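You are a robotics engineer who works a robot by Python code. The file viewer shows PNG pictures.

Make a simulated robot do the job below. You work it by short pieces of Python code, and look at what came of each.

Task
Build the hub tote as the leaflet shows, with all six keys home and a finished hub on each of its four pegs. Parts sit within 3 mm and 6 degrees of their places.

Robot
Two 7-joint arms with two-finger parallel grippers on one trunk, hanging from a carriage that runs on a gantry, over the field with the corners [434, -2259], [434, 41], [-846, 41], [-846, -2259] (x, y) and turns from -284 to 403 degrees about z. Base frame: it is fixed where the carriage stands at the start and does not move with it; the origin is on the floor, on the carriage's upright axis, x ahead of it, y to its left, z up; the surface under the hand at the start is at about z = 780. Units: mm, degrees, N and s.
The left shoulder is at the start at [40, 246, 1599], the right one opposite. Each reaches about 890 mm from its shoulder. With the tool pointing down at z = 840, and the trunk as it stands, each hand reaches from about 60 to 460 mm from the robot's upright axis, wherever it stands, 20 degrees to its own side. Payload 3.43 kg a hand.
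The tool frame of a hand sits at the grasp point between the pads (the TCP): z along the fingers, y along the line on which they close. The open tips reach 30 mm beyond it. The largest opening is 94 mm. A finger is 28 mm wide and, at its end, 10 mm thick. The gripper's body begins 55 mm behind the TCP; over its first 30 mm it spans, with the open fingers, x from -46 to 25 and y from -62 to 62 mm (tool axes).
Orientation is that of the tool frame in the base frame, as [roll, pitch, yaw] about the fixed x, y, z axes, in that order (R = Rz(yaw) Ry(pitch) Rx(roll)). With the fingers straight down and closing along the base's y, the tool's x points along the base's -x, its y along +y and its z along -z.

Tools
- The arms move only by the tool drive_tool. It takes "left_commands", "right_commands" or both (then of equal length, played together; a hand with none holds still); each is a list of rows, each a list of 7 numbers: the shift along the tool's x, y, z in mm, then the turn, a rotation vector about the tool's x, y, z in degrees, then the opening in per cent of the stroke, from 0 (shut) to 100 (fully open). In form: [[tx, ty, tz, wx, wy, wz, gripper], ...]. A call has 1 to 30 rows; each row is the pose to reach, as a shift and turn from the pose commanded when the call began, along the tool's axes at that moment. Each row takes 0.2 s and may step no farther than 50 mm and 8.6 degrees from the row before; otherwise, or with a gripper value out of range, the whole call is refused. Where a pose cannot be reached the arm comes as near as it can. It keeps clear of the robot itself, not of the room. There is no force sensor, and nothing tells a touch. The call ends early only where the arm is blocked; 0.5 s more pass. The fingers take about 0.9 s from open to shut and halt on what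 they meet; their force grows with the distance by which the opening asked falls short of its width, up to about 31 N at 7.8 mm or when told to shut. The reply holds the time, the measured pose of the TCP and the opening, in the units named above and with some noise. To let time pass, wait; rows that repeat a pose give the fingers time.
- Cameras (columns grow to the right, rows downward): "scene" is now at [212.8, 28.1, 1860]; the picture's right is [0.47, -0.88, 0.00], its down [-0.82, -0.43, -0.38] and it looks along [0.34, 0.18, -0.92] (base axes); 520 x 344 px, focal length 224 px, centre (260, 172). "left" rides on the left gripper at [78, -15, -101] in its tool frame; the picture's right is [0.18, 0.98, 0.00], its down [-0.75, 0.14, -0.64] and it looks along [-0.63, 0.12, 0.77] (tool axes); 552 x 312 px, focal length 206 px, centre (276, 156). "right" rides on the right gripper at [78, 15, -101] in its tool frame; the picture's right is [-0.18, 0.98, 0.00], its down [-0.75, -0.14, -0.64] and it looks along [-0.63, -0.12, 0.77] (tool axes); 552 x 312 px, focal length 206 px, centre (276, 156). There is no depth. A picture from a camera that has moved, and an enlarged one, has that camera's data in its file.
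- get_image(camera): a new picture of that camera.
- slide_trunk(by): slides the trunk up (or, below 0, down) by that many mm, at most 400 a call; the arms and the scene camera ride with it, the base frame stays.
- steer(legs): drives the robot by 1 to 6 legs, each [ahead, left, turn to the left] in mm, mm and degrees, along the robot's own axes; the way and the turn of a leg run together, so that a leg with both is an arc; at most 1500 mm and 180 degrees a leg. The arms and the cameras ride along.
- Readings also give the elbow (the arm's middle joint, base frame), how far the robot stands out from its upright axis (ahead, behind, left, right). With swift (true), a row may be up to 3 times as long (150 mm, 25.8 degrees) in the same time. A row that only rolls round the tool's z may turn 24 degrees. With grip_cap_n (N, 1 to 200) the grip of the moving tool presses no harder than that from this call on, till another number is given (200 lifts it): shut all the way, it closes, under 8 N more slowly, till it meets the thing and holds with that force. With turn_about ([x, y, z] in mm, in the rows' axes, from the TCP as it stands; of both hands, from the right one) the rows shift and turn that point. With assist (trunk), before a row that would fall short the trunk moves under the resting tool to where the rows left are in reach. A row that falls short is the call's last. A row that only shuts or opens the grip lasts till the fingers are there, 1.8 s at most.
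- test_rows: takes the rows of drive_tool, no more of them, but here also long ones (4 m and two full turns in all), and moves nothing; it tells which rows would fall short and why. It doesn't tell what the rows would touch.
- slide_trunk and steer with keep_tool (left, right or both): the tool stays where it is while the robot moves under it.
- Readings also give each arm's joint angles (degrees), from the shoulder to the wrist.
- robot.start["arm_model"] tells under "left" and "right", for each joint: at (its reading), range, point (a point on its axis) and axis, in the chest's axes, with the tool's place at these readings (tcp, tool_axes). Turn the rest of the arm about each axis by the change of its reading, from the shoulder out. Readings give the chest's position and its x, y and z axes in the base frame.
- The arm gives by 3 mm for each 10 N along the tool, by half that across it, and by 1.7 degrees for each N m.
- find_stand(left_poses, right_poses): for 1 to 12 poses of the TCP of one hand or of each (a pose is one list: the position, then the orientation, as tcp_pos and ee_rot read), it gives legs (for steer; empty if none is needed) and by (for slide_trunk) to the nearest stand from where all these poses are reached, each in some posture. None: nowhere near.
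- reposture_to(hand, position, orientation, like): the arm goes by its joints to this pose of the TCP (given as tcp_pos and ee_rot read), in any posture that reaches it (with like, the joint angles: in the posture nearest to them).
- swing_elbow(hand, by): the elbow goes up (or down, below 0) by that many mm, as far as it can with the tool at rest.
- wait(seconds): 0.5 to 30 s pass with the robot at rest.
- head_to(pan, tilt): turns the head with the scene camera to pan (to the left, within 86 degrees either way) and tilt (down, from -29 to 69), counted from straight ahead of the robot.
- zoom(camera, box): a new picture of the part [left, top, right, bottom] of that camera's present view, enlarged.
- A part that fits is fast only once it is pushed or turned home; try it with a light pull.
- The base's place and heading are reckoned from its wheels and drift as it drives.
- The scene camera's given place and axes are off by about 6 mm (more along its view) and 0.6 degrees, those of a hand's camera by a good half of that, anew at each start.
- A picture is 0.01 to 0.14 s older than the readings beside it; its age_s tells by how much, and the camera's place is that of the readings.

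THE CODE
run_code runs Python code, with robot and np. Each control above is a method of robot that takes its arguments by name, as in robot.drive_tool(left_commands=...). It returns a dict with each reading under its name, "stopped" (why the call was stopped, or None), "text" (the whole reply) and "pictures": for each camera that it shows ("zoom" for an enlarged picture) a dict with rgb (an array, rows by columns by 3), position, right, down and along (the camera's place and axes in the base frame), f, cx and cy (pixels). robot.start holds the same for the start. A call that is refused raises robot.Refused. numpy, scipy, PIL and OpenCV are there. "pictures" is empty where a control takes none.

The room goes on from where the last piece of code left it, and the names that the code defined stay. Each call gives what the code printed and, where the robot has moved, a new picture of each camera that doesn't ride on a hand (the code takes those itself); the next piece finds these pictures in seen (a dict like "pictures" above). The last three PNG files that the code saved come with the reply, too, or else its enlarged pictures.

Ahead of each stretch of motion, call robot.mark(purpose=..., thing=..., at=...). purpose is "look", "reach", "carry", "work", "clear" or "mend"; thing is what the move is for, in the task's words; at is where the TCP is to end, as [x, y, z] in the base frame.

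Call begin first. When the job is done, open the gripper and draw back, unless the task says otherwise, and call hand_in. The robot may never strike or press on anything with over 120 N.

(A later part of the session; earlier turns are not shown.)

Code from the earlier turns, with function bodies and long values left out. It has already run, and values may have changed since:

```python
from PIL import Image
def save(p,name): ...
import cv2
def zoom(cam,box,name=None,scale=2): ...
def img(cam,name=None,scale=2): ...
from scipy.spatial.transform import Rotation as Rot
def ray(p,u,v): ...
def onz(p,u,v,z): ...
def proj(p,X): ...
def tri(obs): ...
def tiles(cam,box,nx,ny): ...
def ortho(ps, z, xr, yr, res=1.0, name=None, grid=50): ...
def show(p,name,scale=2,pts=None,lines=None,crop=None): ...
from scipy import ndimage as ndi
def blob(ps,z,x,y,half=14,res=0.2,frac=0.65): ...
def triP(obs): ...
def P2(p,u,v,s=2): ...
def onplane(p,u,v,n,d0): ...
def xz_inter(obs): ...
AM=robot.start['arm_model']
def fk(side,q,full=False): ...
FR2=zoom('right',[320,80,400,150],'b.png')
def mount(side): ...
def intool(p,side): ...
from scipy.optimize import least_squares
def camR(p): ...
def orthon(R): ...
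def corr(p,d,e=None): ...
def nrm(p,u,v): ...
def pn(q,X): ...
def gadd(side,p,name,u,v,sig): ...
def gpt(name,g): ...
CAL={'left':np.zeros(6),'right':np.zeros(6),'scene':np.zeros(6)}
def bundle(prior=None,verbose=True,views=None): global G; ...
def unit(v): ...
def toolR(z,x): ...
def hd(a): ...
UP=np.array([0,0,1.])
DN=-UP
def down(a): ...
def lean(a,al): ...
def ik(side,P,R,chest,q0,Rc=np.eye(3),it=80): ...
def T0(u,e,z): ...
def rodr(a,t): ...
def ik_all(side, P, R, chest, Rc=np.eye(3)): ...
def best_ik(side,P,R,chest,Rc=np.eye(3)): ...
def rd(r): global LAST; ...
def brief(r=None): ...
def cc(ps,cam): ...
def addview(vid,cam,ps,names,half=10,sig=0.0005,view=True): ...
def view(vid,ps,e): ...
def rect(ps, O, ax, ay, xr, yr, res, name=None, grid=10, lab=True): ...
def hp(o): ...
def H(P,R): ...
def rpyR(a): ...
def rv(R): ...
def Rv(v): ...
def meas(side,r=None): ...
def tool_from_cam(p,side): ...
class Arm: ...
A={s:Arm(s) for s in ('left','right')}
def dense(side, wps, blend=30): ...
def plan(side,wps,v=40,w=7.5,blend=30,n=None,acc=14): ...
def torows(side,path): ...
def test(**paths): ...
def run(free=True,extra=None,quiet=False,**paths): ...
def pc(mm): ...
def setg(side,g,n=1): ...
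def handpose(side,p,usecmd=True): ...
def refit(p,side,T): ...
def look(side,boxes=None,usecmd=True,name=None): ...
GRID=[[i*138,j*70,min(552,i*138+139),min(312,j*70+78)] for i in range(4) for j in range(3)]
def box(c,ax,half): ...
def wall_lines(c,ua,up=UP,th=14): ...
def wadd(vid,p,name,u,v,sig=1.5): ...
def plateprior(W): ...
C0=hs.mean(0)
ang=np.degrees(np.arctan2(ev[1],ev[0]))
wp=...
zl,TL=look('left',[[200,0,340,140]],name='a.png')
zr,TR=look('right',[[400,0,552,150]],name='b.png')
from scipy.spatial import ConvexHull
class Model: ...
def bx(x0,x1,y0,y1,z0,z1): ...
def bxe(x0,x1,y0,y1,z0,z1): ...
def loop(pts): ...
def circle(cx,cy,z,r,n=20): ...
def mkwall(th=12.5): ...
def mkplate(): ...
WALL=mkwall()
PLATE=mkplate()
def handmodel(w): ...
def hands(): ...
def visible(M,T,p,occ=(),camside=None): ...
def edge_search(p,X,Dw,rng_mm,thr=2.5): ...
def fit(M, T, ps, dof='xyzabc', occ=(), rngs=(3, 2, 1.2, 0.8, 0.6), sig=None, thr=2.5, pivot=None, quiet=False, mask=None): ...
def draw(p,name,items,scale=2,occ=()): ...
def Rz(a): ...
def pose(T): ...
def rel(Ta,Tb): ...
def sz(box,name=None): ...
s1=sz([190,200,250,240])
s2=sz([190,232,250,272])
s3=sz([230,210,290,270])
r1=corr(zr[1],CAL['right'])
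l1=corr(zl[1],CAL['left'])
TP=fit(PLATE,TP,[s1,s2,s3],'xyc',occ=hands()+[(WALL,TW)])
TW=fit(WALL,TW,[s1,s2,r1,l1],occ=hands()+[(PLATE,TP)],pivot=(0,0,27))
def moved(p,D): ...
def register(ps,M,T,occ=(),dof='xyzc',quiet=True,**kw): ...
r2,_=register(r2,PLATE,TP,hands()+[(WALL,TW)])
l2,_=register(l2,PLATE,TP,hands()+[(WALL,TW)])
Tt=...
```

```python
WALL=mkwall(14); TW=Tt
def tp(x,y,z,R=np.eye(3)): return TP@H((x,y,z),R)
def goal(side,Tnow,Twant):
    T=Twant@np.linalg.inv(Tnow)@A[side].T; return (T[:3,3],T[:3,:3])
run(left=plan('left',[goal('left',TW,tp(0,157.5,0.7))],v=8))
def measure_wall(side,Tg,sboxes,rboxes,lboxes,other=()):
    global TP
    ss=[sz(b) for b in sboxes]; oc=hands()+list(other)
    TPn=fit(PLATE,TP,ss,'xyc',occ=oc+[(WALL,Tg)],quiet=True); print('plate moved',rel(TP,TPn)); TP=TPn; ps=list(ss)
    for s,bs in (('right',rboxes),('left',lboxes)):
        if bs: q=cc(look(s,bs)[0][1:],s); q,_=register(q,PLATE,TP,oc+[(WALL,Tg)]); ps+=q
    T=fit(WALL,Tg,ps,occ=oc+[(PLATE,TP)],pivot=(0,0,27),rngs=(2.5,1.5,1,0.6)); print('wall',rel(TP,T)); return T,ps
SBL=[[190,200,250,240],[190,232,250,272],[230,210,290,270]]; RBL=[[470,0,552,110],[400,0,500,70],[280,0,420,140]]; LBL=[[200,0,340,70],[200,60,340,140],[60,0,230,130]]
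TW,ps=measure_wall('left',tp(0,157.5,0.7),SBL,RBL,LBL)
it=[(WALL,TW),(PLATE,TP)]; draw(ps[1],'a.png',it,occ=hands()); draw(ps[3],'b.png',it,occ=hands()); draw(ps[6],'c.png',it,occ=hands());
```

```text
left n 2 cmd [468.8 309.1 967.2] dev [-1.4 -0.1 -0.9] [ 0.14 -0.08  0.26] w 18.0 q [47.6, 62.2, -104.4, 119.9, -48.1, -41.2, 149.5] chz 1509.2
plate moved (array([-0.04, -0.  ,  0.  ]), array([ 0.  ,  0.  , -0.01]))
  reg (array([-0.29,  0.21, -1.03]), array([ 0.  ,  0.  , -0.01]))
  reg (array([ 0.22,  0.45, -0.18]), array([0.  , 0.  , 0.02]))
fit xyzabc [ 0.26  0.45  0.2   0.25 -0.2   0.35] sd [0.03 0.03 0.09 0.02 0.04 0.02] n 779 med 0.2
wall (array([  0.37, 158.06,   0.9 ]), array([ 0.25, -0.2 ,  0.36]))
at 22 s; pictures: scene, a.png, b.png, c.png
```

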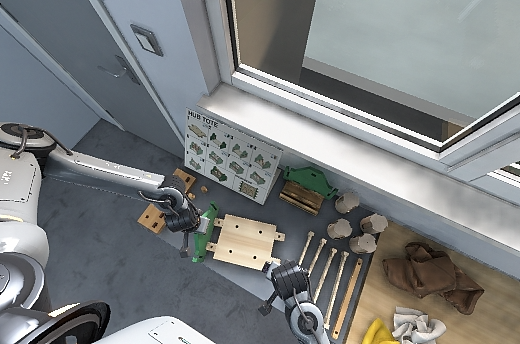

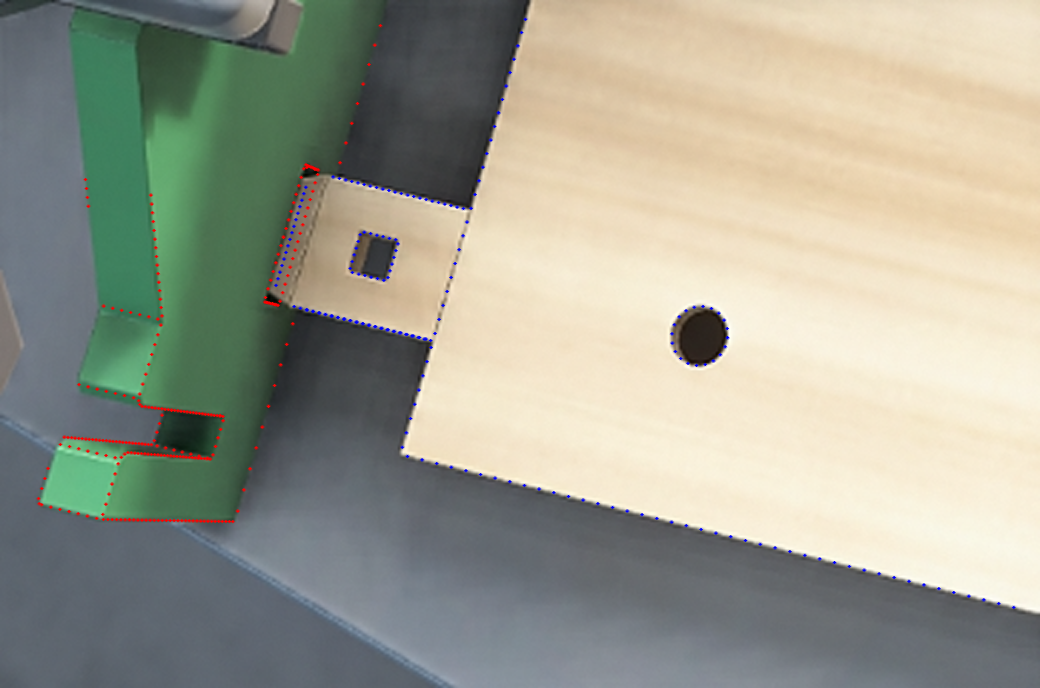

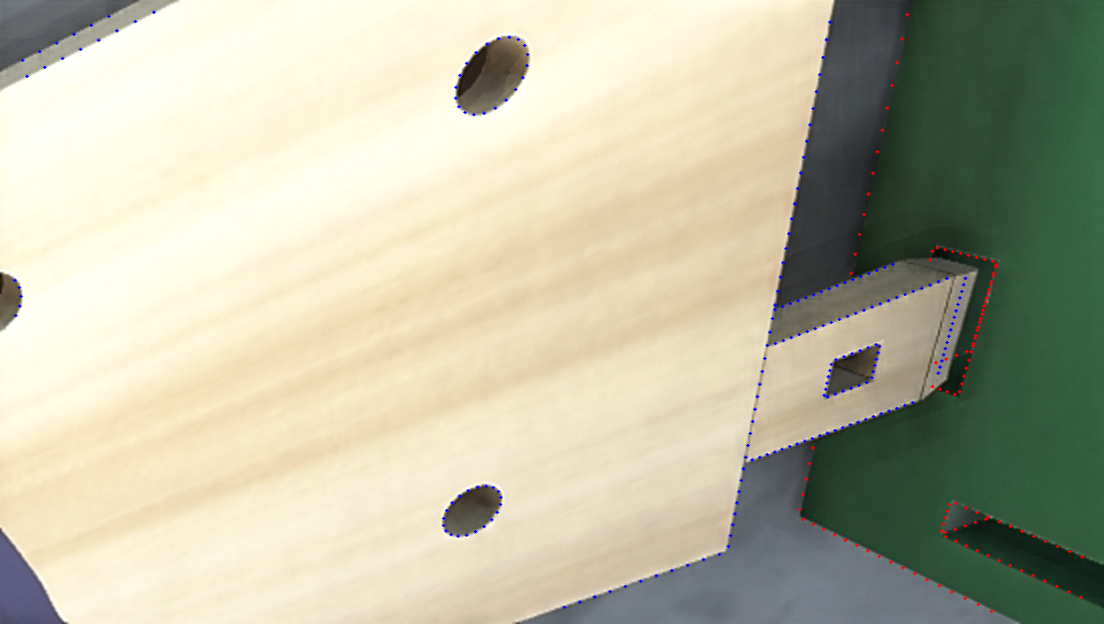

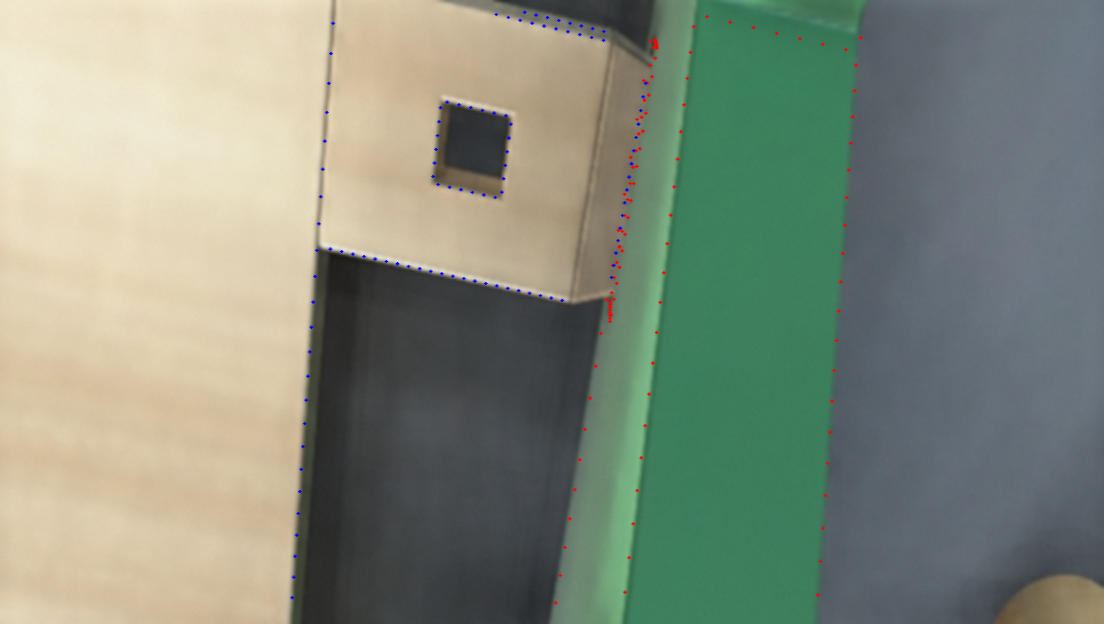

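```python
robot.mark(purpose='work',thing='front end wall onto the tenons',at=[float(v) for v in T0(0,-117,967)])
Td=tp(0,153,0.3,Rv([0.12,-0.1,0.1]))
run(left=plan('left',[goal('left',TW,Td),goal('left',TW,tp(0,116.8,0.3,Rv([0.12,-0.1,0.1])))],v=[5,8],blend=2),free=False)
TW,ps=measure_wall('left',tp(0,117,0.3),SBL,RBL,LBL)
it=[(WALL,TW),(PLATE,TP)]; draw(ps[1],'a.png',it,occ=hands()); draw(ps[3],'b.png',it,occ=hands()); draw(ps[6],'c.png',it,occ=hands());
```

```text
left n 6 cmd [479.1 269.5 966.4] dev [-1.6  2.3 -1.3] [-0.04 -0.11 -0.21] w 18.0 q [49.3, 55.0, -104.5, 118.7, -53.2, -42.1, 156.9] chz 1509.1
plate moved (array([ 0.11, -0.28,  0.  ]), array([ 0.  ,  0.  , -0.02]))
  reg (array([-0.47,  0.13, -1.14]), array([ 0.  ,  0.  , -0.03]))
  reg (array([ 0.29, -0.5 , -0.31]), array([ 0.  ,  0.  , -0.08]))
fit xyzabc [-0.44  1.   -0.24 -0.15  0.13 -0.23] sd [0.04 0.04 0.09 0.02 0.03 0.02] n 549 med 0.13
wall (array([ -0.66, 118.22,   0.06]), array([-0.15,  0.13, -0.21]))
at 24 s; pictures: scene, a.png, b.png, c.png
```

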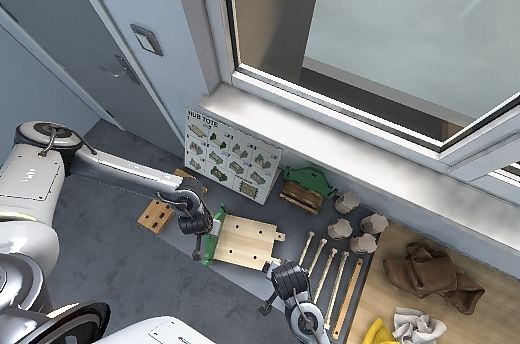

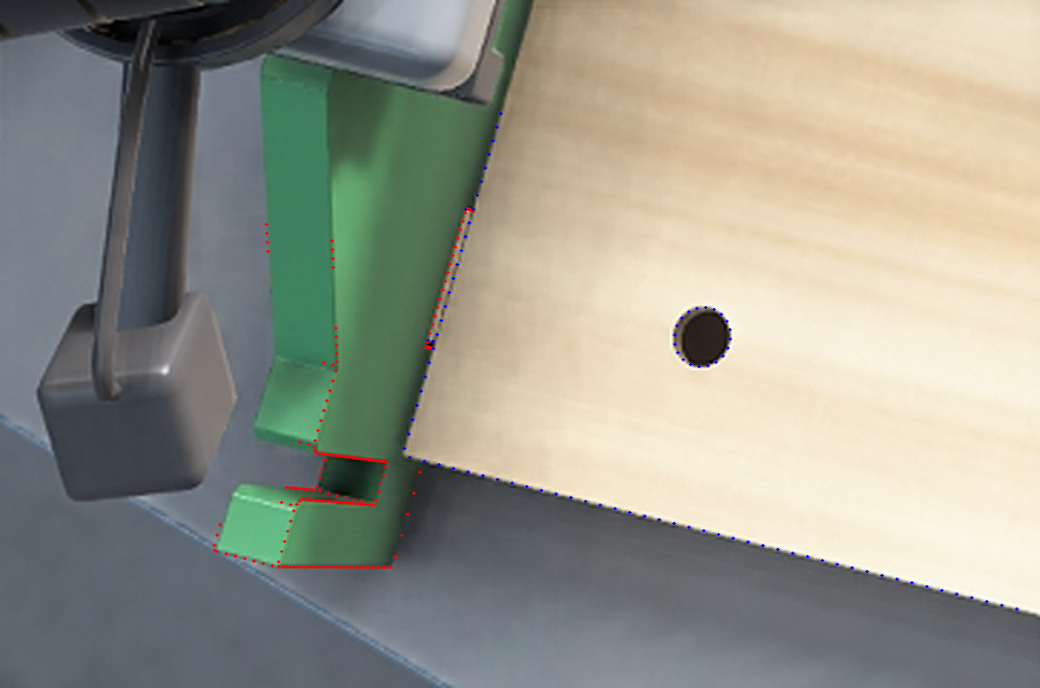

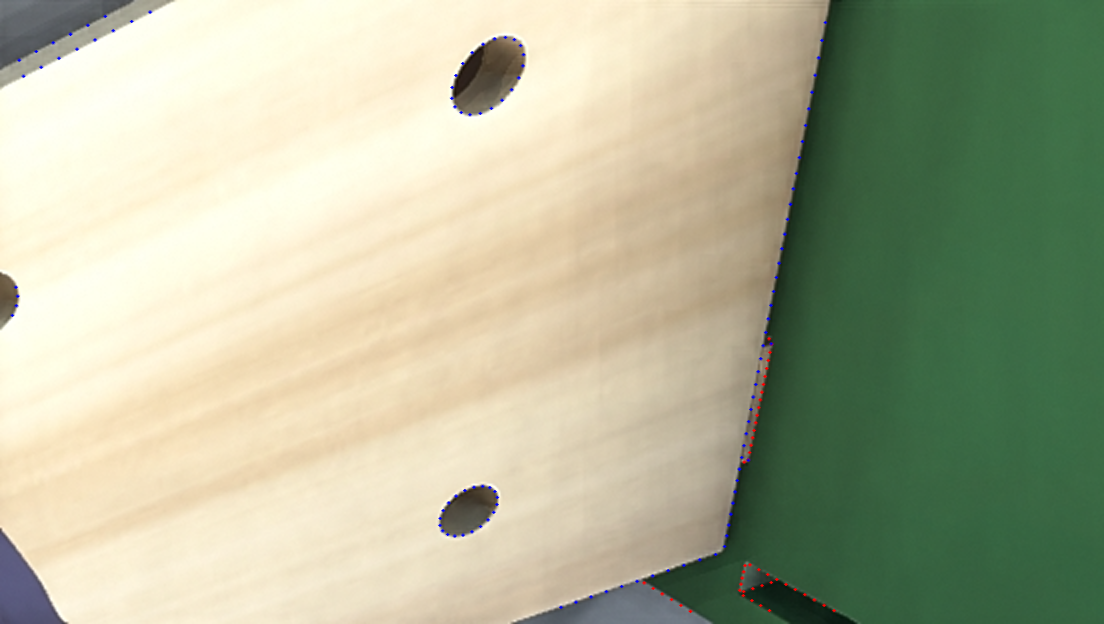

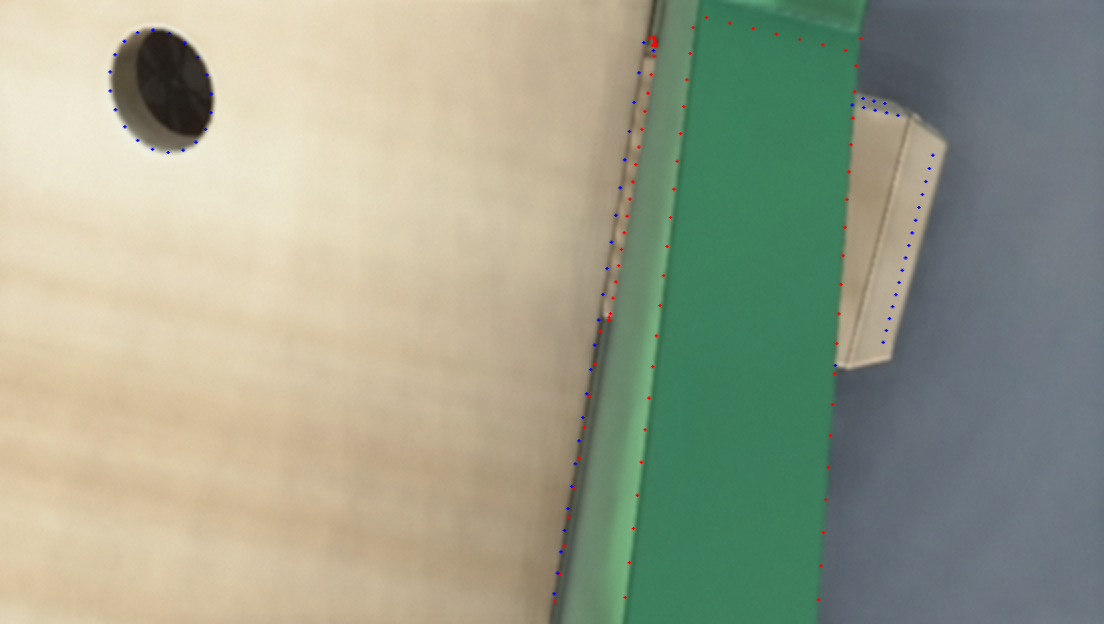

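```python
TWL=TW.copy()
T2=H((845,30.3,787),Rz(90))
s4=sz([275,160,345,215]); rr=cc(look('right',[[250,150,400,200]])[0][1:],'right')
T2=fit(WALL,T2,[s4],'xy',occ=hands()); print(pose(T2)); draw(s4,'a.png',[(WALL,T2)],occ=hands())
RH=toolR(hd(0),DN)
seq=[((690,25,985),RH),((850,30.3,978),RH),((850,30.3,1000),RH),((774,30.3,1000),RH),((774,30.3,978),RH),((745,30.3,1050),None)]
test(right=plan('right',seq))
for cam in (270,90):
    test(right=plan('right',seq+[((765,30.3,1050),down(cam)),((769,30.3,974),None),((769,30.3,1014),None),((660,20,1010),None),(T0(0,165,985),down(195)),(T0(0,117,967),None)]))
```

```text
fit xy [0.6  0.32] sd [0.02 0.03] n 720 med 0.19
(array([844.68,  30.9 , 787.  ]), array([ 0.,  0., 90.]))
test: right hand would fall short: row 14, 15, 16, 17, 18, 19, 20, 21, 22 (row 14: joint 3, 7 at its end (1 is at the shoulder); short by 20.0 mm and 7.0 degrees; another posture of the arm reaches the last pose; with assist the robot looks for a place from which the rows are in reach)
test: right hand would fall short: row 8, 9, 10, 11, 12, 13, 14, 15, 16, 17, 18, 19, 20, 21 (row 8: joint 3, 7 at its end (1 is at the shoulder); short by 27.0 mm and 8.0 degrees; another posture of the arm reaches the last pose; with assist the robot looks for a place from which the rows are in reach)
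test: right hand would fall short: row 7, 8, 9, 10, 11 (row 7: joint 3, 7 at its end (1 is at the shoulder); short by 6.0 mm and 3.0 degrees; another posture of the arm reaches the last pose; with assist the robot looks for a place from which the rows are in reach)
at 24 s; pictures: scene, a.png
```

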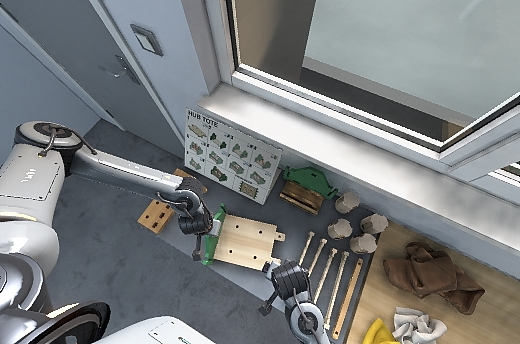

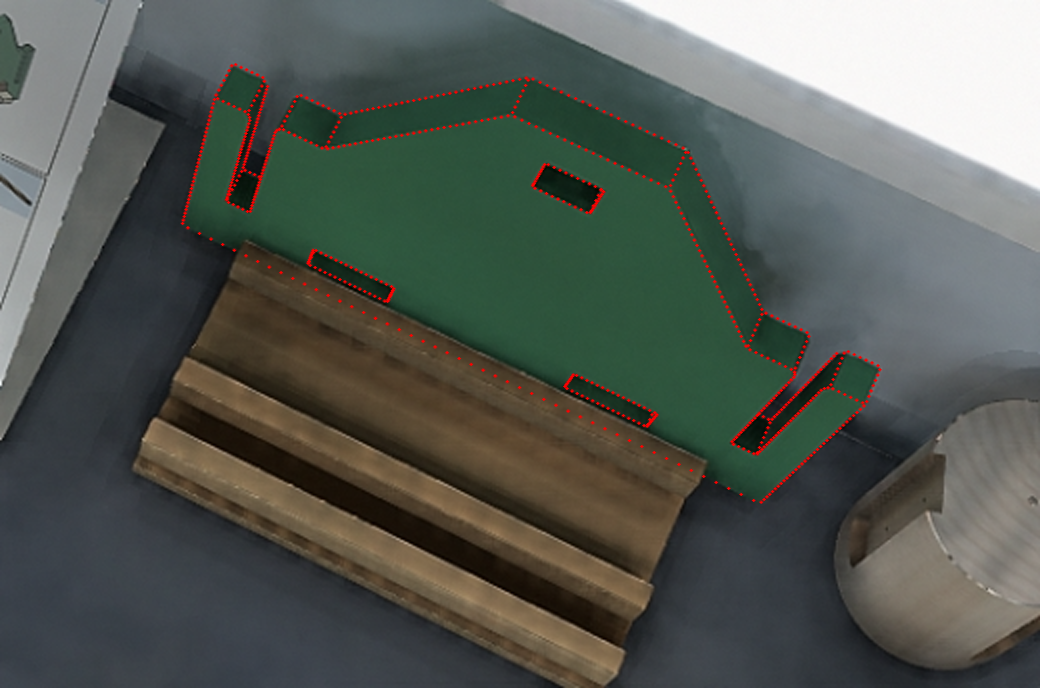

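```python
def chest(): return np.array([248.3,32.3,LAST['chest position'][2]]),Rz(-0.087)
def family(side,P,R,n=60,seed=0):
    rs=np.random.RandomState(seed); lo,hi=np.array(AM[side]['range']).T; ch,Rc=chest(); out=[]
    for i in range(n):
        q=lo+(hi-lo)*rs.uniform(.1,.9,7); Pl=Rc.T@(np.array(P)-ch); Rl=Rc.T@R
        for k in range(40):
            p,r,pts,axs=fk(side,q,True); e=np.r_[(Pl-p)/300,Rot.from_matrix(Rl@r.T).as_rotvec()]
            if np.linalg.norm(e)<1e-3: out.append((q.round(),(Rc@pts[3]+ch).round())); break
            J=np.r_[np.cross(axs,p-pts).T/300,axs.T]; dq=J.T@np.linalg.solve(J@J.T+1e-3*np.eye(6),e); dq*=min(1,0.5/np.abs(dq).max()); q=np.clip(q+np.degrees(dq),lo,hi)
    out.sort(key=lambda o:o[0][2]); return out
RU=toolR(hd(0),UP)
for nm,R in (('down',RH),('up',RU)):
  for P in ((850,30,978),(774,30,1000)):
    f=family('right',P,R); print(nm,P)
    for q,el in f[::max(1,len(f)//6)]: print('   ',q,el)
print(LAST['right_joint angles'])
for w in ([((850,30.3,978),RH)],[((700,-60,1000),RH),((850,30.3,978),RH)],[((750,30,1020),toolR((1,0,-1),DN)),((790,30,990),RH),((850,30.3,978),RH)],[((750,30,990),RU),((850,30.3,978),RU)]):
    test(right=plan('right',w+[((850,30.3,1000),None),((774,30.3,1000),None),((774,30.3,978),None)]))
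```

```text
down (850, 30, 978)
    [ 27. -23. -13.  14.  31.  45.   8.] [ 455.  -78. 1245.]
    [ 28. -23. -12.  12.  31.  46.   9.] [ 459.  -77. 1249.]
    [ 28. -23. -12.  12.  31.  46.   9.] [ 459.  -77. 1249.]
    [ 28. -23. -12.  12.  31.  46.   9.] [ 459.  -77. 1249.]
    [ 22. -22. -10.  22.  24.  43.   1.] [ 436.  -84. 1232.]
    [ 20. -22.  -3.  28.  14.  43. -11.] [ 423.  -85. 1225.]
    [ 27. -22.  34.  13. -31.  46. -58.] [ 458. -105. 1235.]
down (774, 30, 1000)
    [  30.   -5. -112.   33.   75.  -35.   62.] [ 443. -153. 1212.]
    [ 23.  -6. -89.  36.  72. -14.  50.] [ 417. -150. 1201.]
    [ 18.  -6. -74.  40.  68.  -1.  42.] [ 398. -148. 1194.]
    [  6. -10. -43.  51.  48.  22.  17.] [ 345. -132. 1184.]
    [ -0. -16. -25.  57.  29.  30.  -1.] [ 316. -108. 1187.]
    [ -2. -19. -18.  59.  20.  31.  -8.] [ 307.  -97. 1190.]
    [ -2. -20. -15.  59.  16.  32. -12.] [ 305.  -91. 1192.]
up (850, 30, 978)
    [  27.  -23.  -13.   14.   31.   45. -172.] [ 454.  -78. 1245.]
    [  28.  -23.  -12.   13.   31.   46. -172.] [ 459.  -77. 1248.]
    [  27.  -23.  -12.   13.   31.   46. -172.] [ 458.  -77. 1248.]
    [  27.  -23.  -12.   13.   31.   45. -172.] [ 457.  -78. 1247.]
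    [ 20. -22.  -5.  27.  16.  43. 172.] [ 426.  -85. 1226.]
    [ 20. -22.  -5.  27.  16.  43. 172.] [ 426.  -85. 1226.]
    [ 20. -22.  -5.  27.  16.  43. 172.] [ 426.  -85. 1226.]
up (774, 30, 1000)
    [  42.   -7. -147.   38.   70.  -69.  -97.] [ 494. -154. 1245.]
    [  26.   -5.  -99.   35.   74.  -23. -125.] [ 428. -151. 1206.]
    [  12.   -7.  -59.   45.   60.   11. -149.] [ 375. -144. 1188.]
    [   3.  -13.  -34.   54.   40.   26. -171.] [ 331. -123. 1184.]
    [   3.  -13.  -33.   55.   38.   26. -172.] [ 329. -121. 1184.]
    [ -2. -19. -18.  59.  21.  32. 172.] [ 308.  -97. 1190.]
[-13.9, 16.2, -48.1, 117.6, 0.9, -96.3, 49.3]
test: every row is in reach
test: right hand would fall short: row 18 (row 18: the arm would meet the robot's body; short by 23.0 mm and 0.0 degrees; another posture of the arm reaches the last pose; with assist the robot looks for a place from which the rows are in reach)
test: every row is in reach
test: right hand would fall short: row 7, 8, 9, 10, 11, 12, 13, 14, 15, 16, 17, 18, 19, 20, 21, 22, 23, 24, 25, 26, 27, 28, 29, 30 (row 7: joint 6 at its end (1 is at the shoulder); short by 8.0 mm and 5.0 degrees; another posture of the arm reaches the last pose; with assist the robot looks for a place from which the rows are in reach)
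at 24 s; pictures: scene
```

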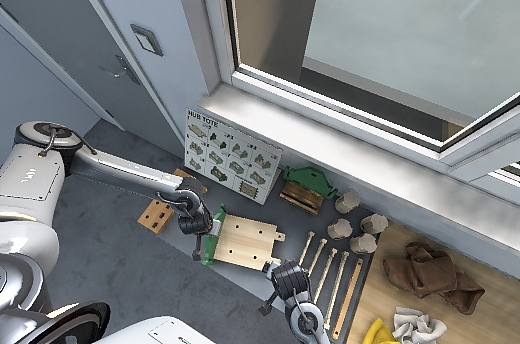

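```python
q=corr(intool(FR2,'right'),CAL['right'])
for nm,uv in dict(ridge_start=(475,293),ridge_in=(437,325),ridge_far=(570,620),tip=(379,115),tipback=(427,101),tipback2=(505,100),step=(632,266),step2=(725,275)).items(): print(nm,onplane(*P2(q,*uv),(1,0,0),14).round(1))
X2,Y2=844.7,30.8
pre=[((750,Y2,1015),toolR((1,0,-1),DN)),((790,Y2,984),RH),((X2+1,Y2,978),RH),((X2+1,Y2,1000),RH),((X2-75,Y2,1000),RH),((X2-75,Y2,978),RH)]
test(right=plan('right',pre))
for cam in (270,90):
  for mid in ([((755,Y2,1030),None),((750,Y2,1055),down(cam))],[((755,Y2,1030),toolR((1,0,-.6),DN)),((765,Y2,1050),down(cam))]):
    print(cam,end=' ');test(right=plan('right',pre+mid+[((769,30.3,1020),None),((769,30.3,974),None),((769,30.3,1014),None),((660,20,1010),None),(T0(0,165,985),down(195)),(T0(0,117,967),None)]))
```

```text
ridge_start [14.  47.5  2.9]
ridge_in [14.  44.4 -0.1]
ridge_far [ 14.   43.3 -28.8]
tip [14.  48.  29.6]
tipback [14.  51.6 30.6]
tipback2 [14.  56.6 28.6]
step [14.  56.9  3.1]
step2 [14.  61.4  0.4]
test: every row is in reach
270 test: every row is in reach
270 test: every row is in reach
90 test: right hand would fall short: row 15, 16, 17, 18, 19, 20 (row 15: the arm would meet the robot's body; short by 1.0 mm and 7.0 degrees; another posture of the arm reaches the last pose; with assist the robot looks for a place from which the rows are in reach)
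90 test: right hand would fall short: row 20 (row 20: the arm would meet the robot's body; short by 43.0 mm and 1.0 degrees; another posture of the arm reaches the last pose; with assist the robot looks for a place from which the rows are in reach)
at 24 s; pictures: scene
```

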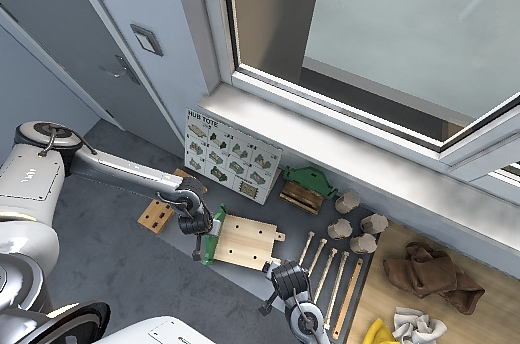

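```python
robot.mark(purpose='reach',thing='rear end wall',at=[827,30.8,978])
pl=plan('right',[((720,Y2,1012),toolR((1,0,-0.8),DN)),((772,Y2,981),RH),((795,Y2,978),RH)],v=[40,30,15],blend=[30,10,0]); print(len(pl))
if test(right=pl):
    run(right=pl)
    zr,TR=look('right',[[150,20,420,200]],name='a.png'); q=corr(zr[1],CAL['right'])
    Tt=fit(WALL,T2,[q],'xz',occ=hands()); print(pose(Tt)); draw(q,'b.png',[(WALL,Tt)],occ=hands())
    s4=sz([255,150,355,235],'c.png')
```

```text
17
test: every row is in reach
right n 17 cmd [795.   30.8 978. ] dev [ 0.5 -0.3  0.4] [0.32 0.24 0.1 ] w 94.1 q [35.7, -10.0, -139.6, 22.8, 59.1, -58.8, 92.3] chz 1511.3
fit xz [ 0.5  -0.58] sd [0.05 0.05] n 140 med 0.13
(array([844.68,  31.4 , 786.42]), array([ 0.,  0., 90.]))
at 28 s; pictures: scene, a.png, b.png, c.png
```

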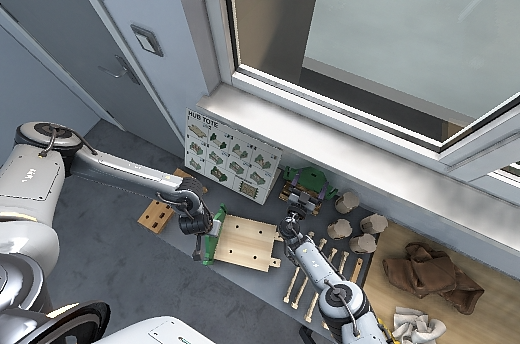

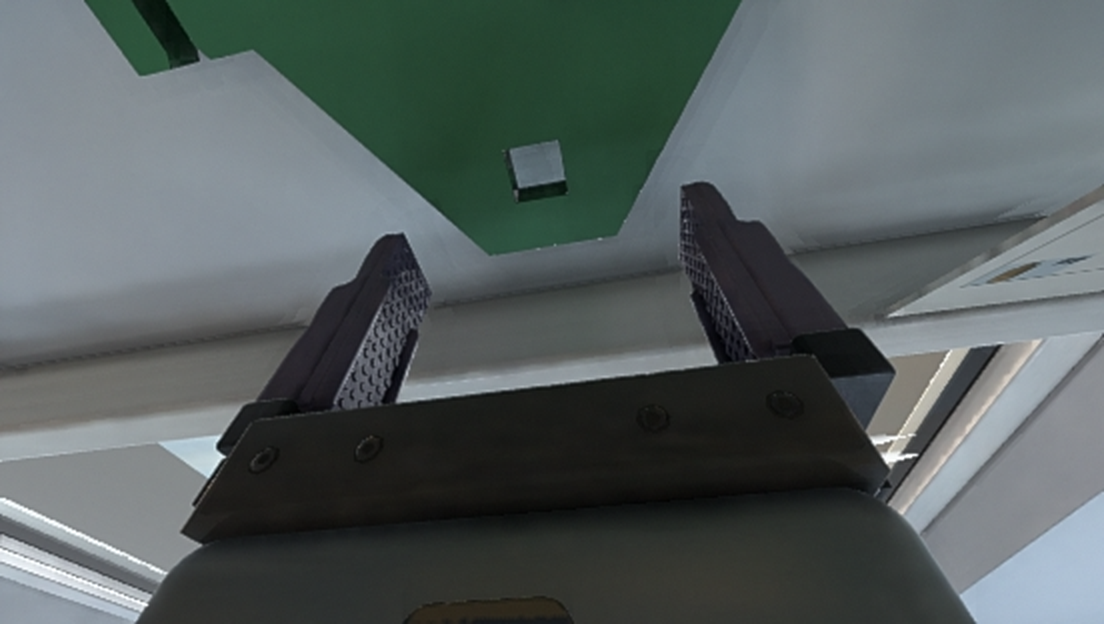

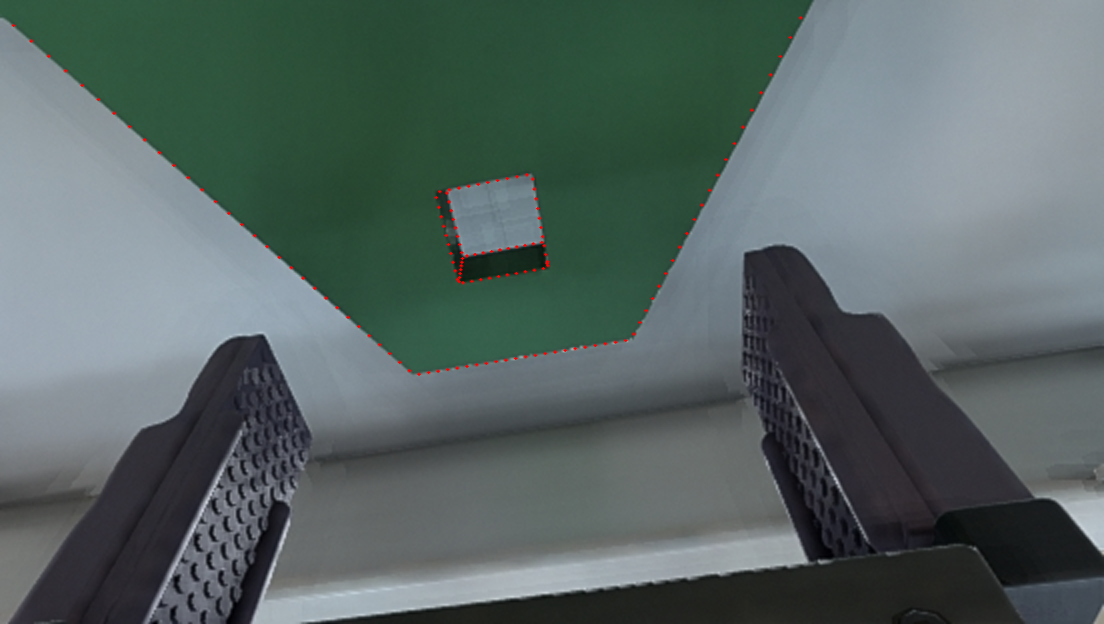

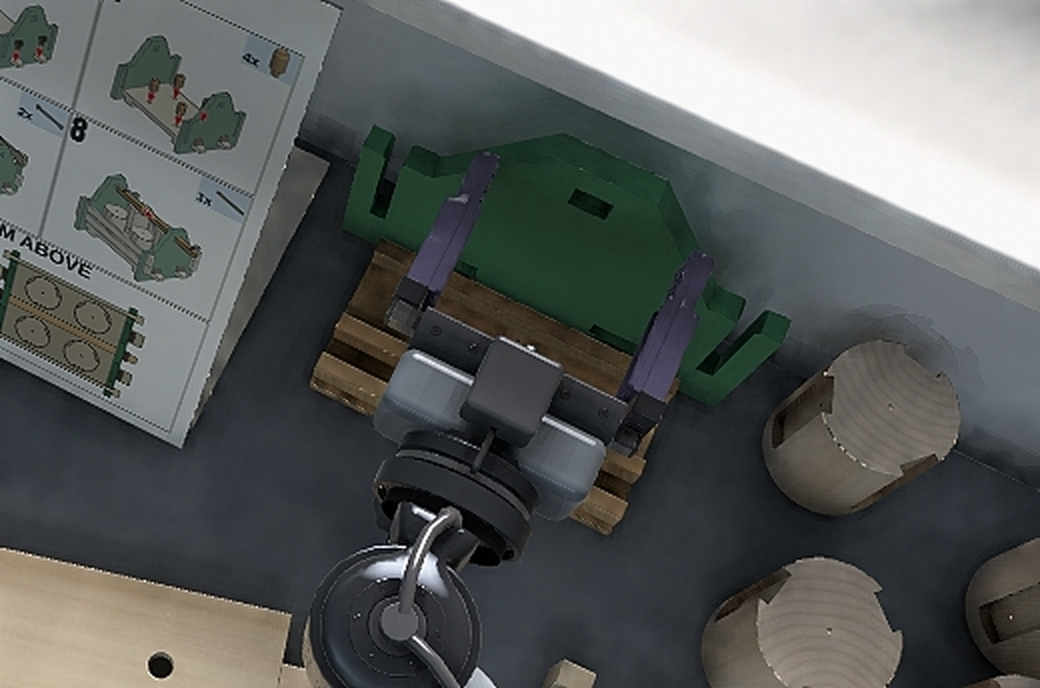

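```python
Y2=31.1
ok=test(right=plan('right',[((827,Y2,977),RH),((827,Y2,1000),RH),((751,Y2,1000),RH),((751,Y2,977),RH)]))
if ok:
    run(right=plan('right',[((827,Y2,977),RH)],v=14))
    run(right=setg('right',0),free=False); w0=LAST['right_grip_width']
    robot.mark(purpose='carry',thing='rear end wall, out from under the sill to the front slot',at=[751,Y2,977])
    run(right=plan('right',[((827,Y2,984),RH)],v=5),free=False)
    zr,TR=look('right',[[150,20,420,200]]); q=corr(zr[1],CAL['right']); s4=sz([275,160,345,215])
    Tt=fit(WALL,T2@H((0,0,6),np.eye(3)),[q,s4],occ=hands(),rngs=(6,4,2,1,0.6)); print(pose(Tt)); draw(q,'a.png',[(WALL,Tt)],occ=hands()); draw(s4,'b.png',[(WALL,Tt)],occ=hands())
    print(LAST['left_tcp_pos'])
```

```text
test: every row is in reach
right n 4 cmd [827.   31.1 977. ] dev [ 0.2 -1.9  1.9] [-0.28 -0.11 -0.2 ] w 94.1 q [35.7, -13.1, -141.6, 13.6, 46.3, -56.4, 105.2] chz 1510.0
right n 1 cmd [827.1  30.4 977.6] dev [0.8 0.1 4.1] [-0.07 -0.63  0.17] w 76.0 q [35.7, -13.2, -141.7, 13.3, 46.9, -56.5, 104.9] chz 1510.0
right n 2 cmd [827.   31.1 984. ] dev [1.4 0.2 2.3] [-0.03 -0.2  -0.3 ] w 70.0 q [36.9, -11.9, -138.8, 17.1, 50.5, -56.1, 99.8] chz 1510.0
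fit xyzabc [-0.34 -0.72 -0.81 -0.67  0.14  0.11] sd [0.05 0.12 0.06 0.05 0.03 0.05] n 581 med 0.23
(array([845.4 ,  30.56, 792.19]), array([-0.67,  0.14, 90.11]))
[477.9, 271.5, 965.1]
at 31 s; pictures: scene, a.png, b.png
```

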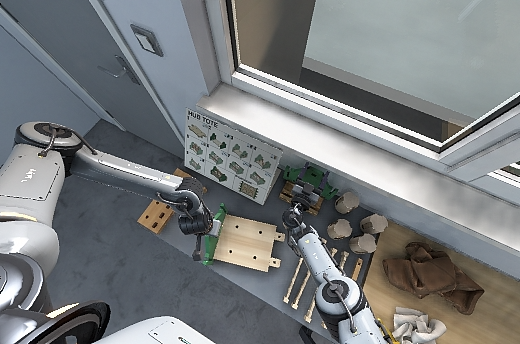

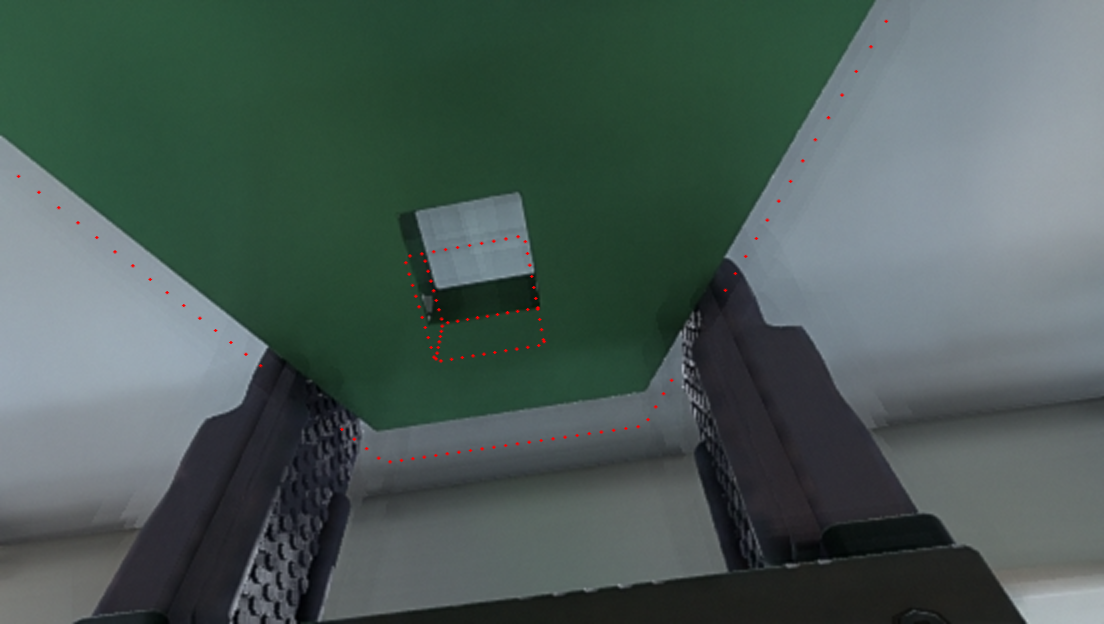

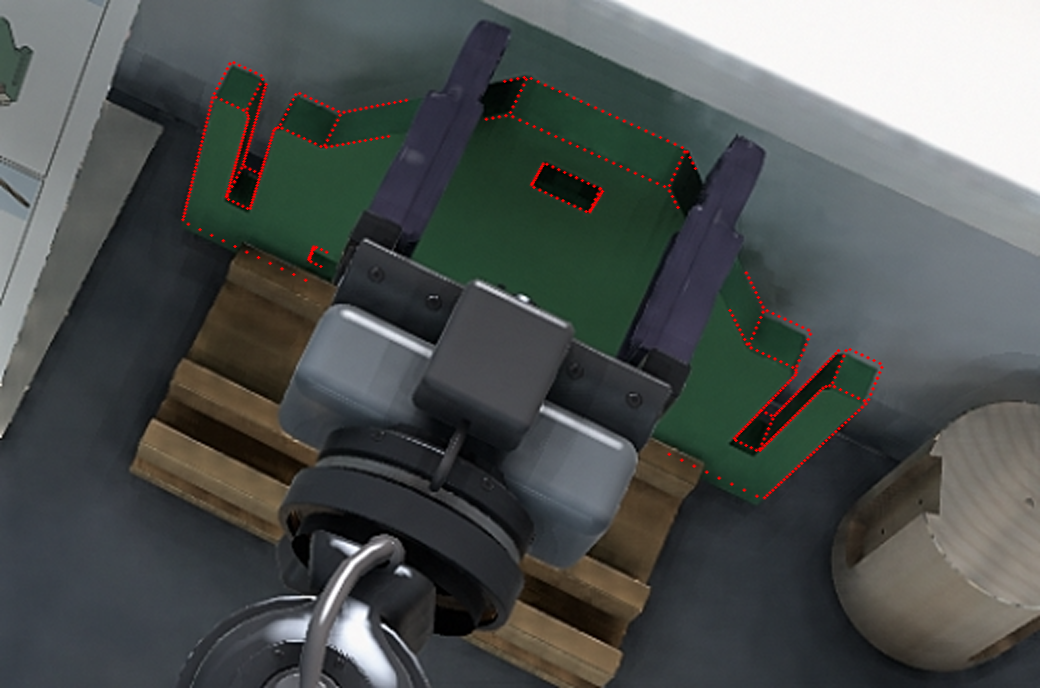

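```python
zr,TR=look('right',[[150,20,420,200],[190,90,270,160],[290,70,370,140]],usecmd=False); qs=cc(zr[1:],'right')
Tt=fit(WALL,T2,[qs[0]],'xyz',occ=hands(),rngs=(3,2,1,0.6)); print(pose(Tt)); print('in tool',rel(TR,Tt))
Ts=fit(WALL,T2,[s4],'xyc',occ=hands(),rngs=(3,2,1,0.6)); print(pose(Ts))
D=np.linalg.inv(TR)@Tt
for sg in (-1,1):
    a=D[:3,:3]@[sg*25.3,0,200]+D[:3,3]; b=D[:3,:3]@[sg*75,0,118.5]+D[:3,3]; print('slope at tool x=14:',(a+(b-a)*(14-a[0])/(b[0]-a[0])).round(2))
draw(qs[0],'a.png',[(WALL,Tt)],occ=hands()); show(qs[1],'b.png'); show(qs[2],'c.png')
```

```text
fit xyz [ 0.82  0.37 -0.77] sd [0.06 0.2  0.13] n 127 med 0.1
(array([844.31,  31.72, 786.23]), array([ 0.,  0., 90.]))
in tool (array([199.9 ,   0.39,  15.62]), array([-69.32, -69.07,  69.65]))
fit xyc [-0.1  -0.67 -0.27] sd [0.02 0.04 0.04] n 546 med 0.21
(array([845.35,  30.8 , 787.  ]), array([ 0.  ,  0.  , 89.73]))
slope at tool x=14: [ 14.   -33.76  16.4 ]
slope at tool x=14: [14.   34.04 16.05]
at 31 s; pictures: a.png, b.png, c.png
```

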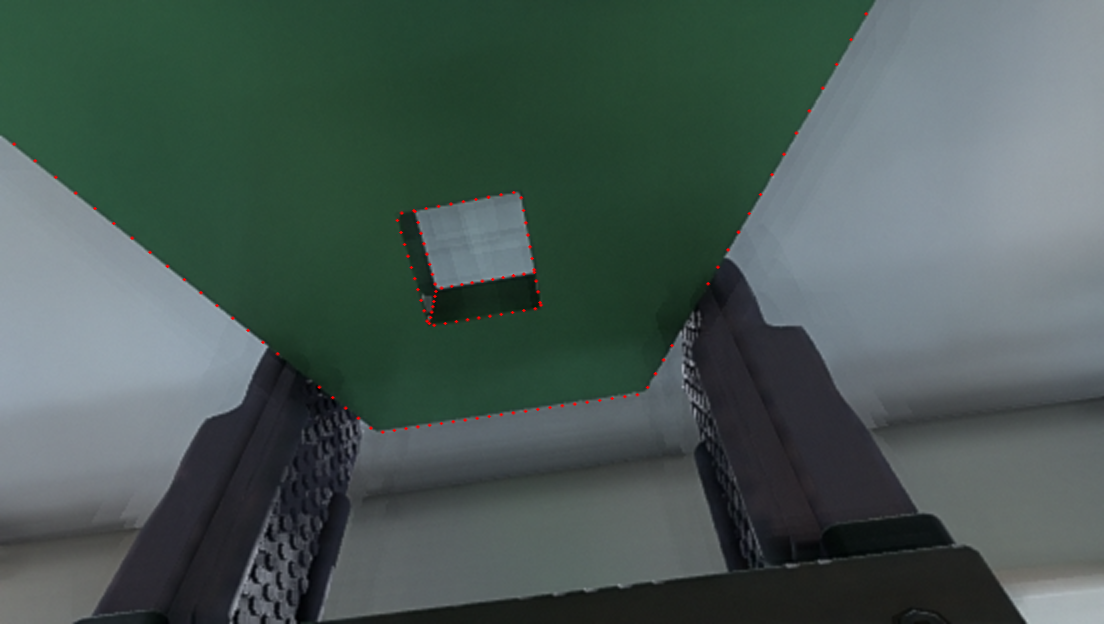

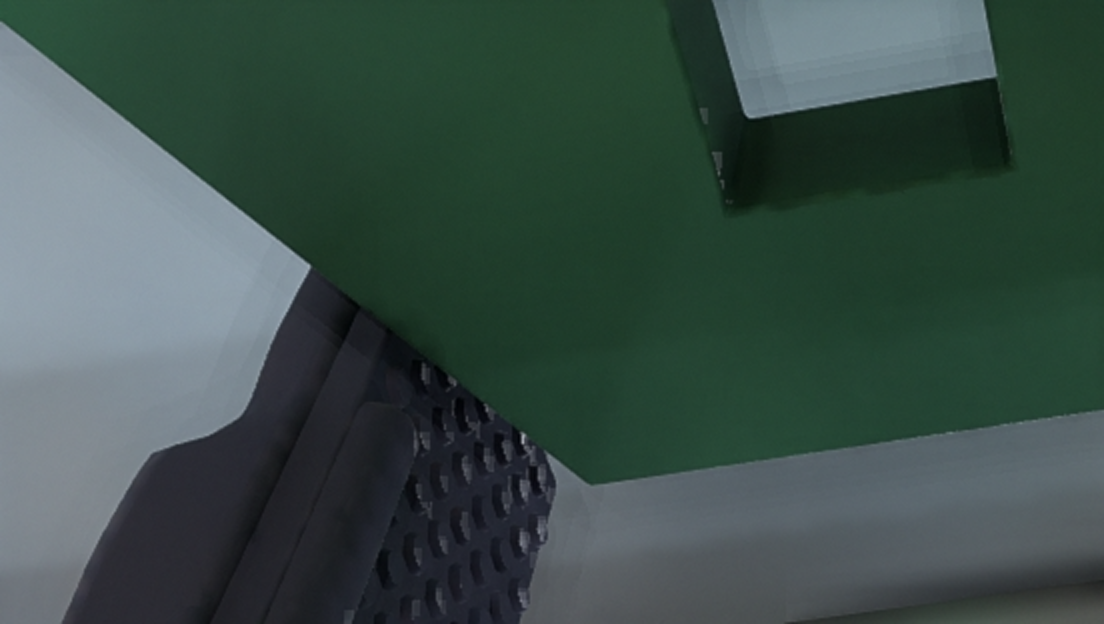

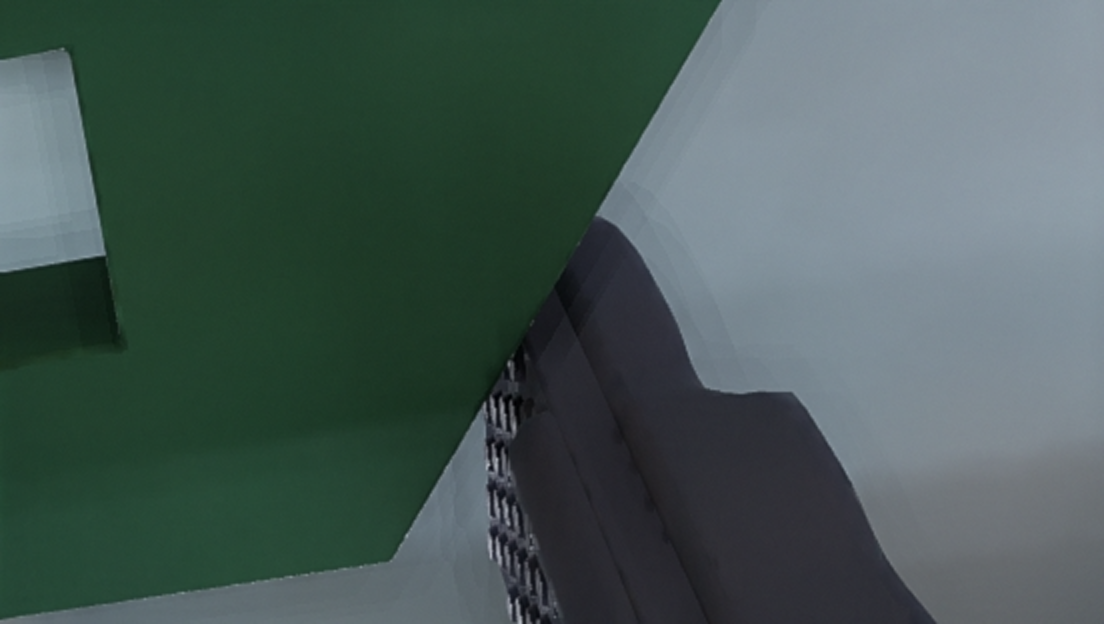

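```python
def pinch(yaw,side,depth,dx=0,dz=0,face=838.0,y=31.2,z=976.6):
    zt=hd(yaw); R=toolR(zt,hd(yaw+90*side)); corner=np.array([face+depth+dx,y,z+dz])
    return (corner-30*zt-14*hd(yaw-90),R)
for side in (1,-1):
  for cam in (270,90):
    a=[((797,28,982),RH),pinch(45,side,-14),pinch(45,side,8),pinch(45,side,8,0,23),pinch(45,side,8,-76,23),pinch(45,side,8,-76,0),pinch(45,side,-14,-76,0)]
    if cam==270: test(right=plan('right',a))
    P=a[-1][0]
    print(side,cam,end=' ');test(right=plan('right',a+[(P+[-5,0,50],None),((765,30.3,1050),down(cam)),((769,30.3,974),None),((769,30.3,1014),None),((660,20,1010),None),(T0(0,165,985),down(195)),(T0(0,117,967),None)]))
rk=sz([275,180,330,220]); rect([rk],(0,0,802),(0,-1,0),(1,0,0),(-135,75),(735,850),0.2,'a.png',grid=10);
```

```text
test: every row is in reach
1 270 test: every row is in reach
1 90 test: right hand would fall short: row 21, 22, 23, 24, 25, 26, 27, 28, 29, 30 (row 21: the arm would meet the robot's body; short by 50.0 mm and 0.0 degrees; another posture of the arm reaches the last pose; with assist the robot looks for a place from which the rows are in reach)
test: right hand would fall short: row 6, 7, 8, 9, 10, 11, 12, 13, 14, 15, 16, 17, 18, 19, 20, 21 (row 6: the arm would meet the robot's body; short by 1.0 mm and 8.0 degrees; another posture of the arm reaches the last pose; with assist the robot looks for a place from which the rows are in reach)
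-1 270 test: right hand would fall short: row 4, 5, 6, 7, 8, 9, 10, 11, 12 (row 4: the arm would meet the robot's body; short by 1.0 mm and 9.0 degrees; another posture of the arm reaches the last pose; with assist the robot looks for a place from which the rows are in reach)
-1 90 test: right hand would fall short: row 4, 5, 6, 7, 8, 9, 10, 11, 12, 13, 14, 15, 16, 17, 18, 19, 20, 22 (row 4: the arm would meet the robot's body; short by 2.0 mm and 16.0 degrees; another posture of the arm reaches the last pose; with assist the robot looks for a place from which the rows are in reach)
at 31 s; pictures: scene, a.png
```

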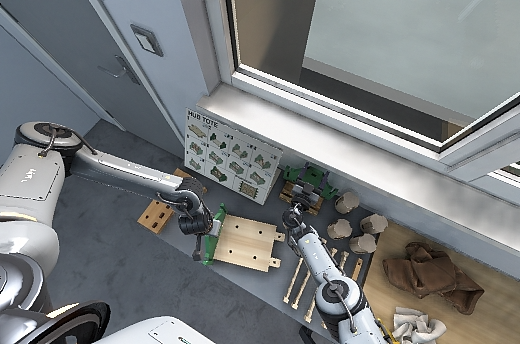

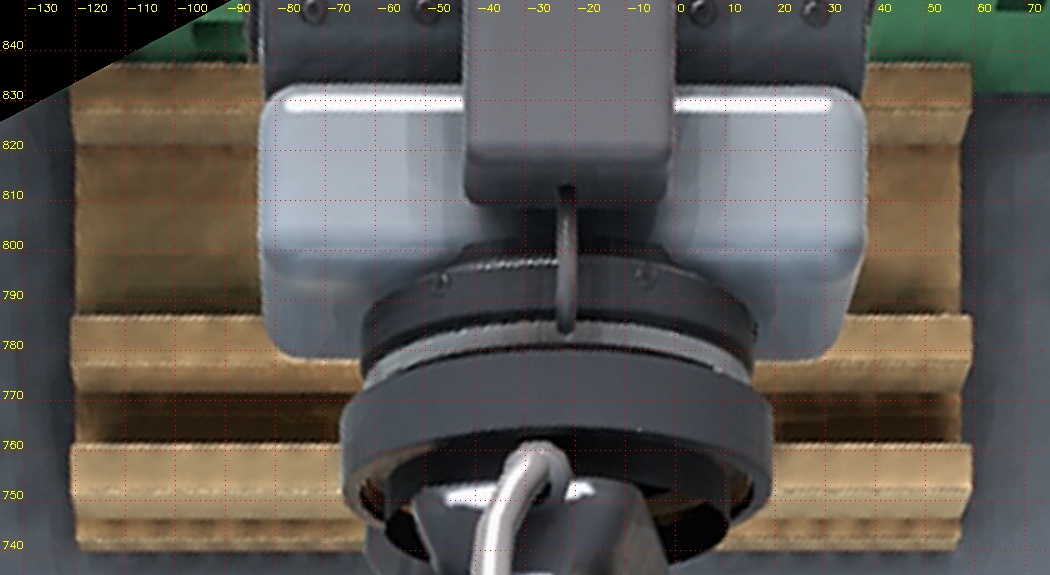

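```python
def fingerpts(T,g):
    w=g*0.94; P=[(x,s*(w/2+y),z) for x in (-14,14) for s in (-1,1) for y,z in ((0,30),(10,30),(15,2),(-2.5,0),(19,-55))]
    return np.array(P)@T[:3,:3].T+T[:3,3]
robot.mark(purpose='mend',thing='rear end wall: new grip at the handle hole',at=[float(v) for v in pinch(45,1,8)[0]])
run(right=setg('right',pc(80)),free=False)
pl=plan('right',[((792,28,981),RH),(*pinch(45,1,-18),pc(29)),(*pinch(45,1,-5),pc(29))],v=[20,30,8],blend=[8,3,0]); print(len(pl),[round(fingerpts(T,g)[:,0].max()) for T,g in pl])
if test(right=pl):
    run(right=pl)
    zr,TR=look('right',[[180,40,400,200]],name='c.png'); q=corr(zr[1],CAL['right']); s4=sz([275,160,345,215])
    Ts=fit(WALL,Ts,[s4],'xyc',occ=hands()); print(pose(Ts))
    Tt=fit(WALL,Ts,[q],'xz',occ=hands()); print(pose(Tt)); draw(q,'a.png',[(WALL,Tt)],occ=hands()); draw(s4,'b.png',[(WALL,Ts)],occ=hands())
    D=np.linalg.inv(Tt)@TR; print('corner in wall frame',(D[:3,:3]@[-14,0,30]+D[:3,3]).round(2), TR[:3,3])
```

```text
right n 1 cmd [827.   31.1 984. ] dev [ 0.1 -0.2  1.2] [-0.05 -0.19  0.3 ] w 79.8 q [36.7, -11.9, -139.3, 16.7, 50.3, -55.8, 100.4] chz 1509.9
19 [850, 832, 824, 825, 827, 828, 829, 829, 829, 829, 828, 827, 826, 824, 823, 822, 821, 827, 833]
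test: every row is in reach
right n 19 cmd [801.9  19.9 976.6] dev [-0.2  1.5  0. ] [ 0.14  0.14 -0.2 ] w 28.8 q [31.9, 10.5, -94.0, 38.0, 46.1, 24.7, 156.7] chz 1510.4
fit xyc [-0.12  0.33  0.31] sd [0.03 0.05 0.04] n 441 med 0.18
(array([845.02,  30.69, 787.  ]), array([ 0.  ,  0.  , 90.04]))
fit xz [1.3  0.18] sd [0.08 0.09] n 79 med 0.12
(array([845.02,  31.98, 787.18]), array([ 0.  ,  0.  , 90.04]))
corner in wall frame [ -0.44  11.87 189.2 ] [802.01153679  20.28877135 976.43267023]
at 36 s; pictures: scene, c.png, a.png, b.png
```

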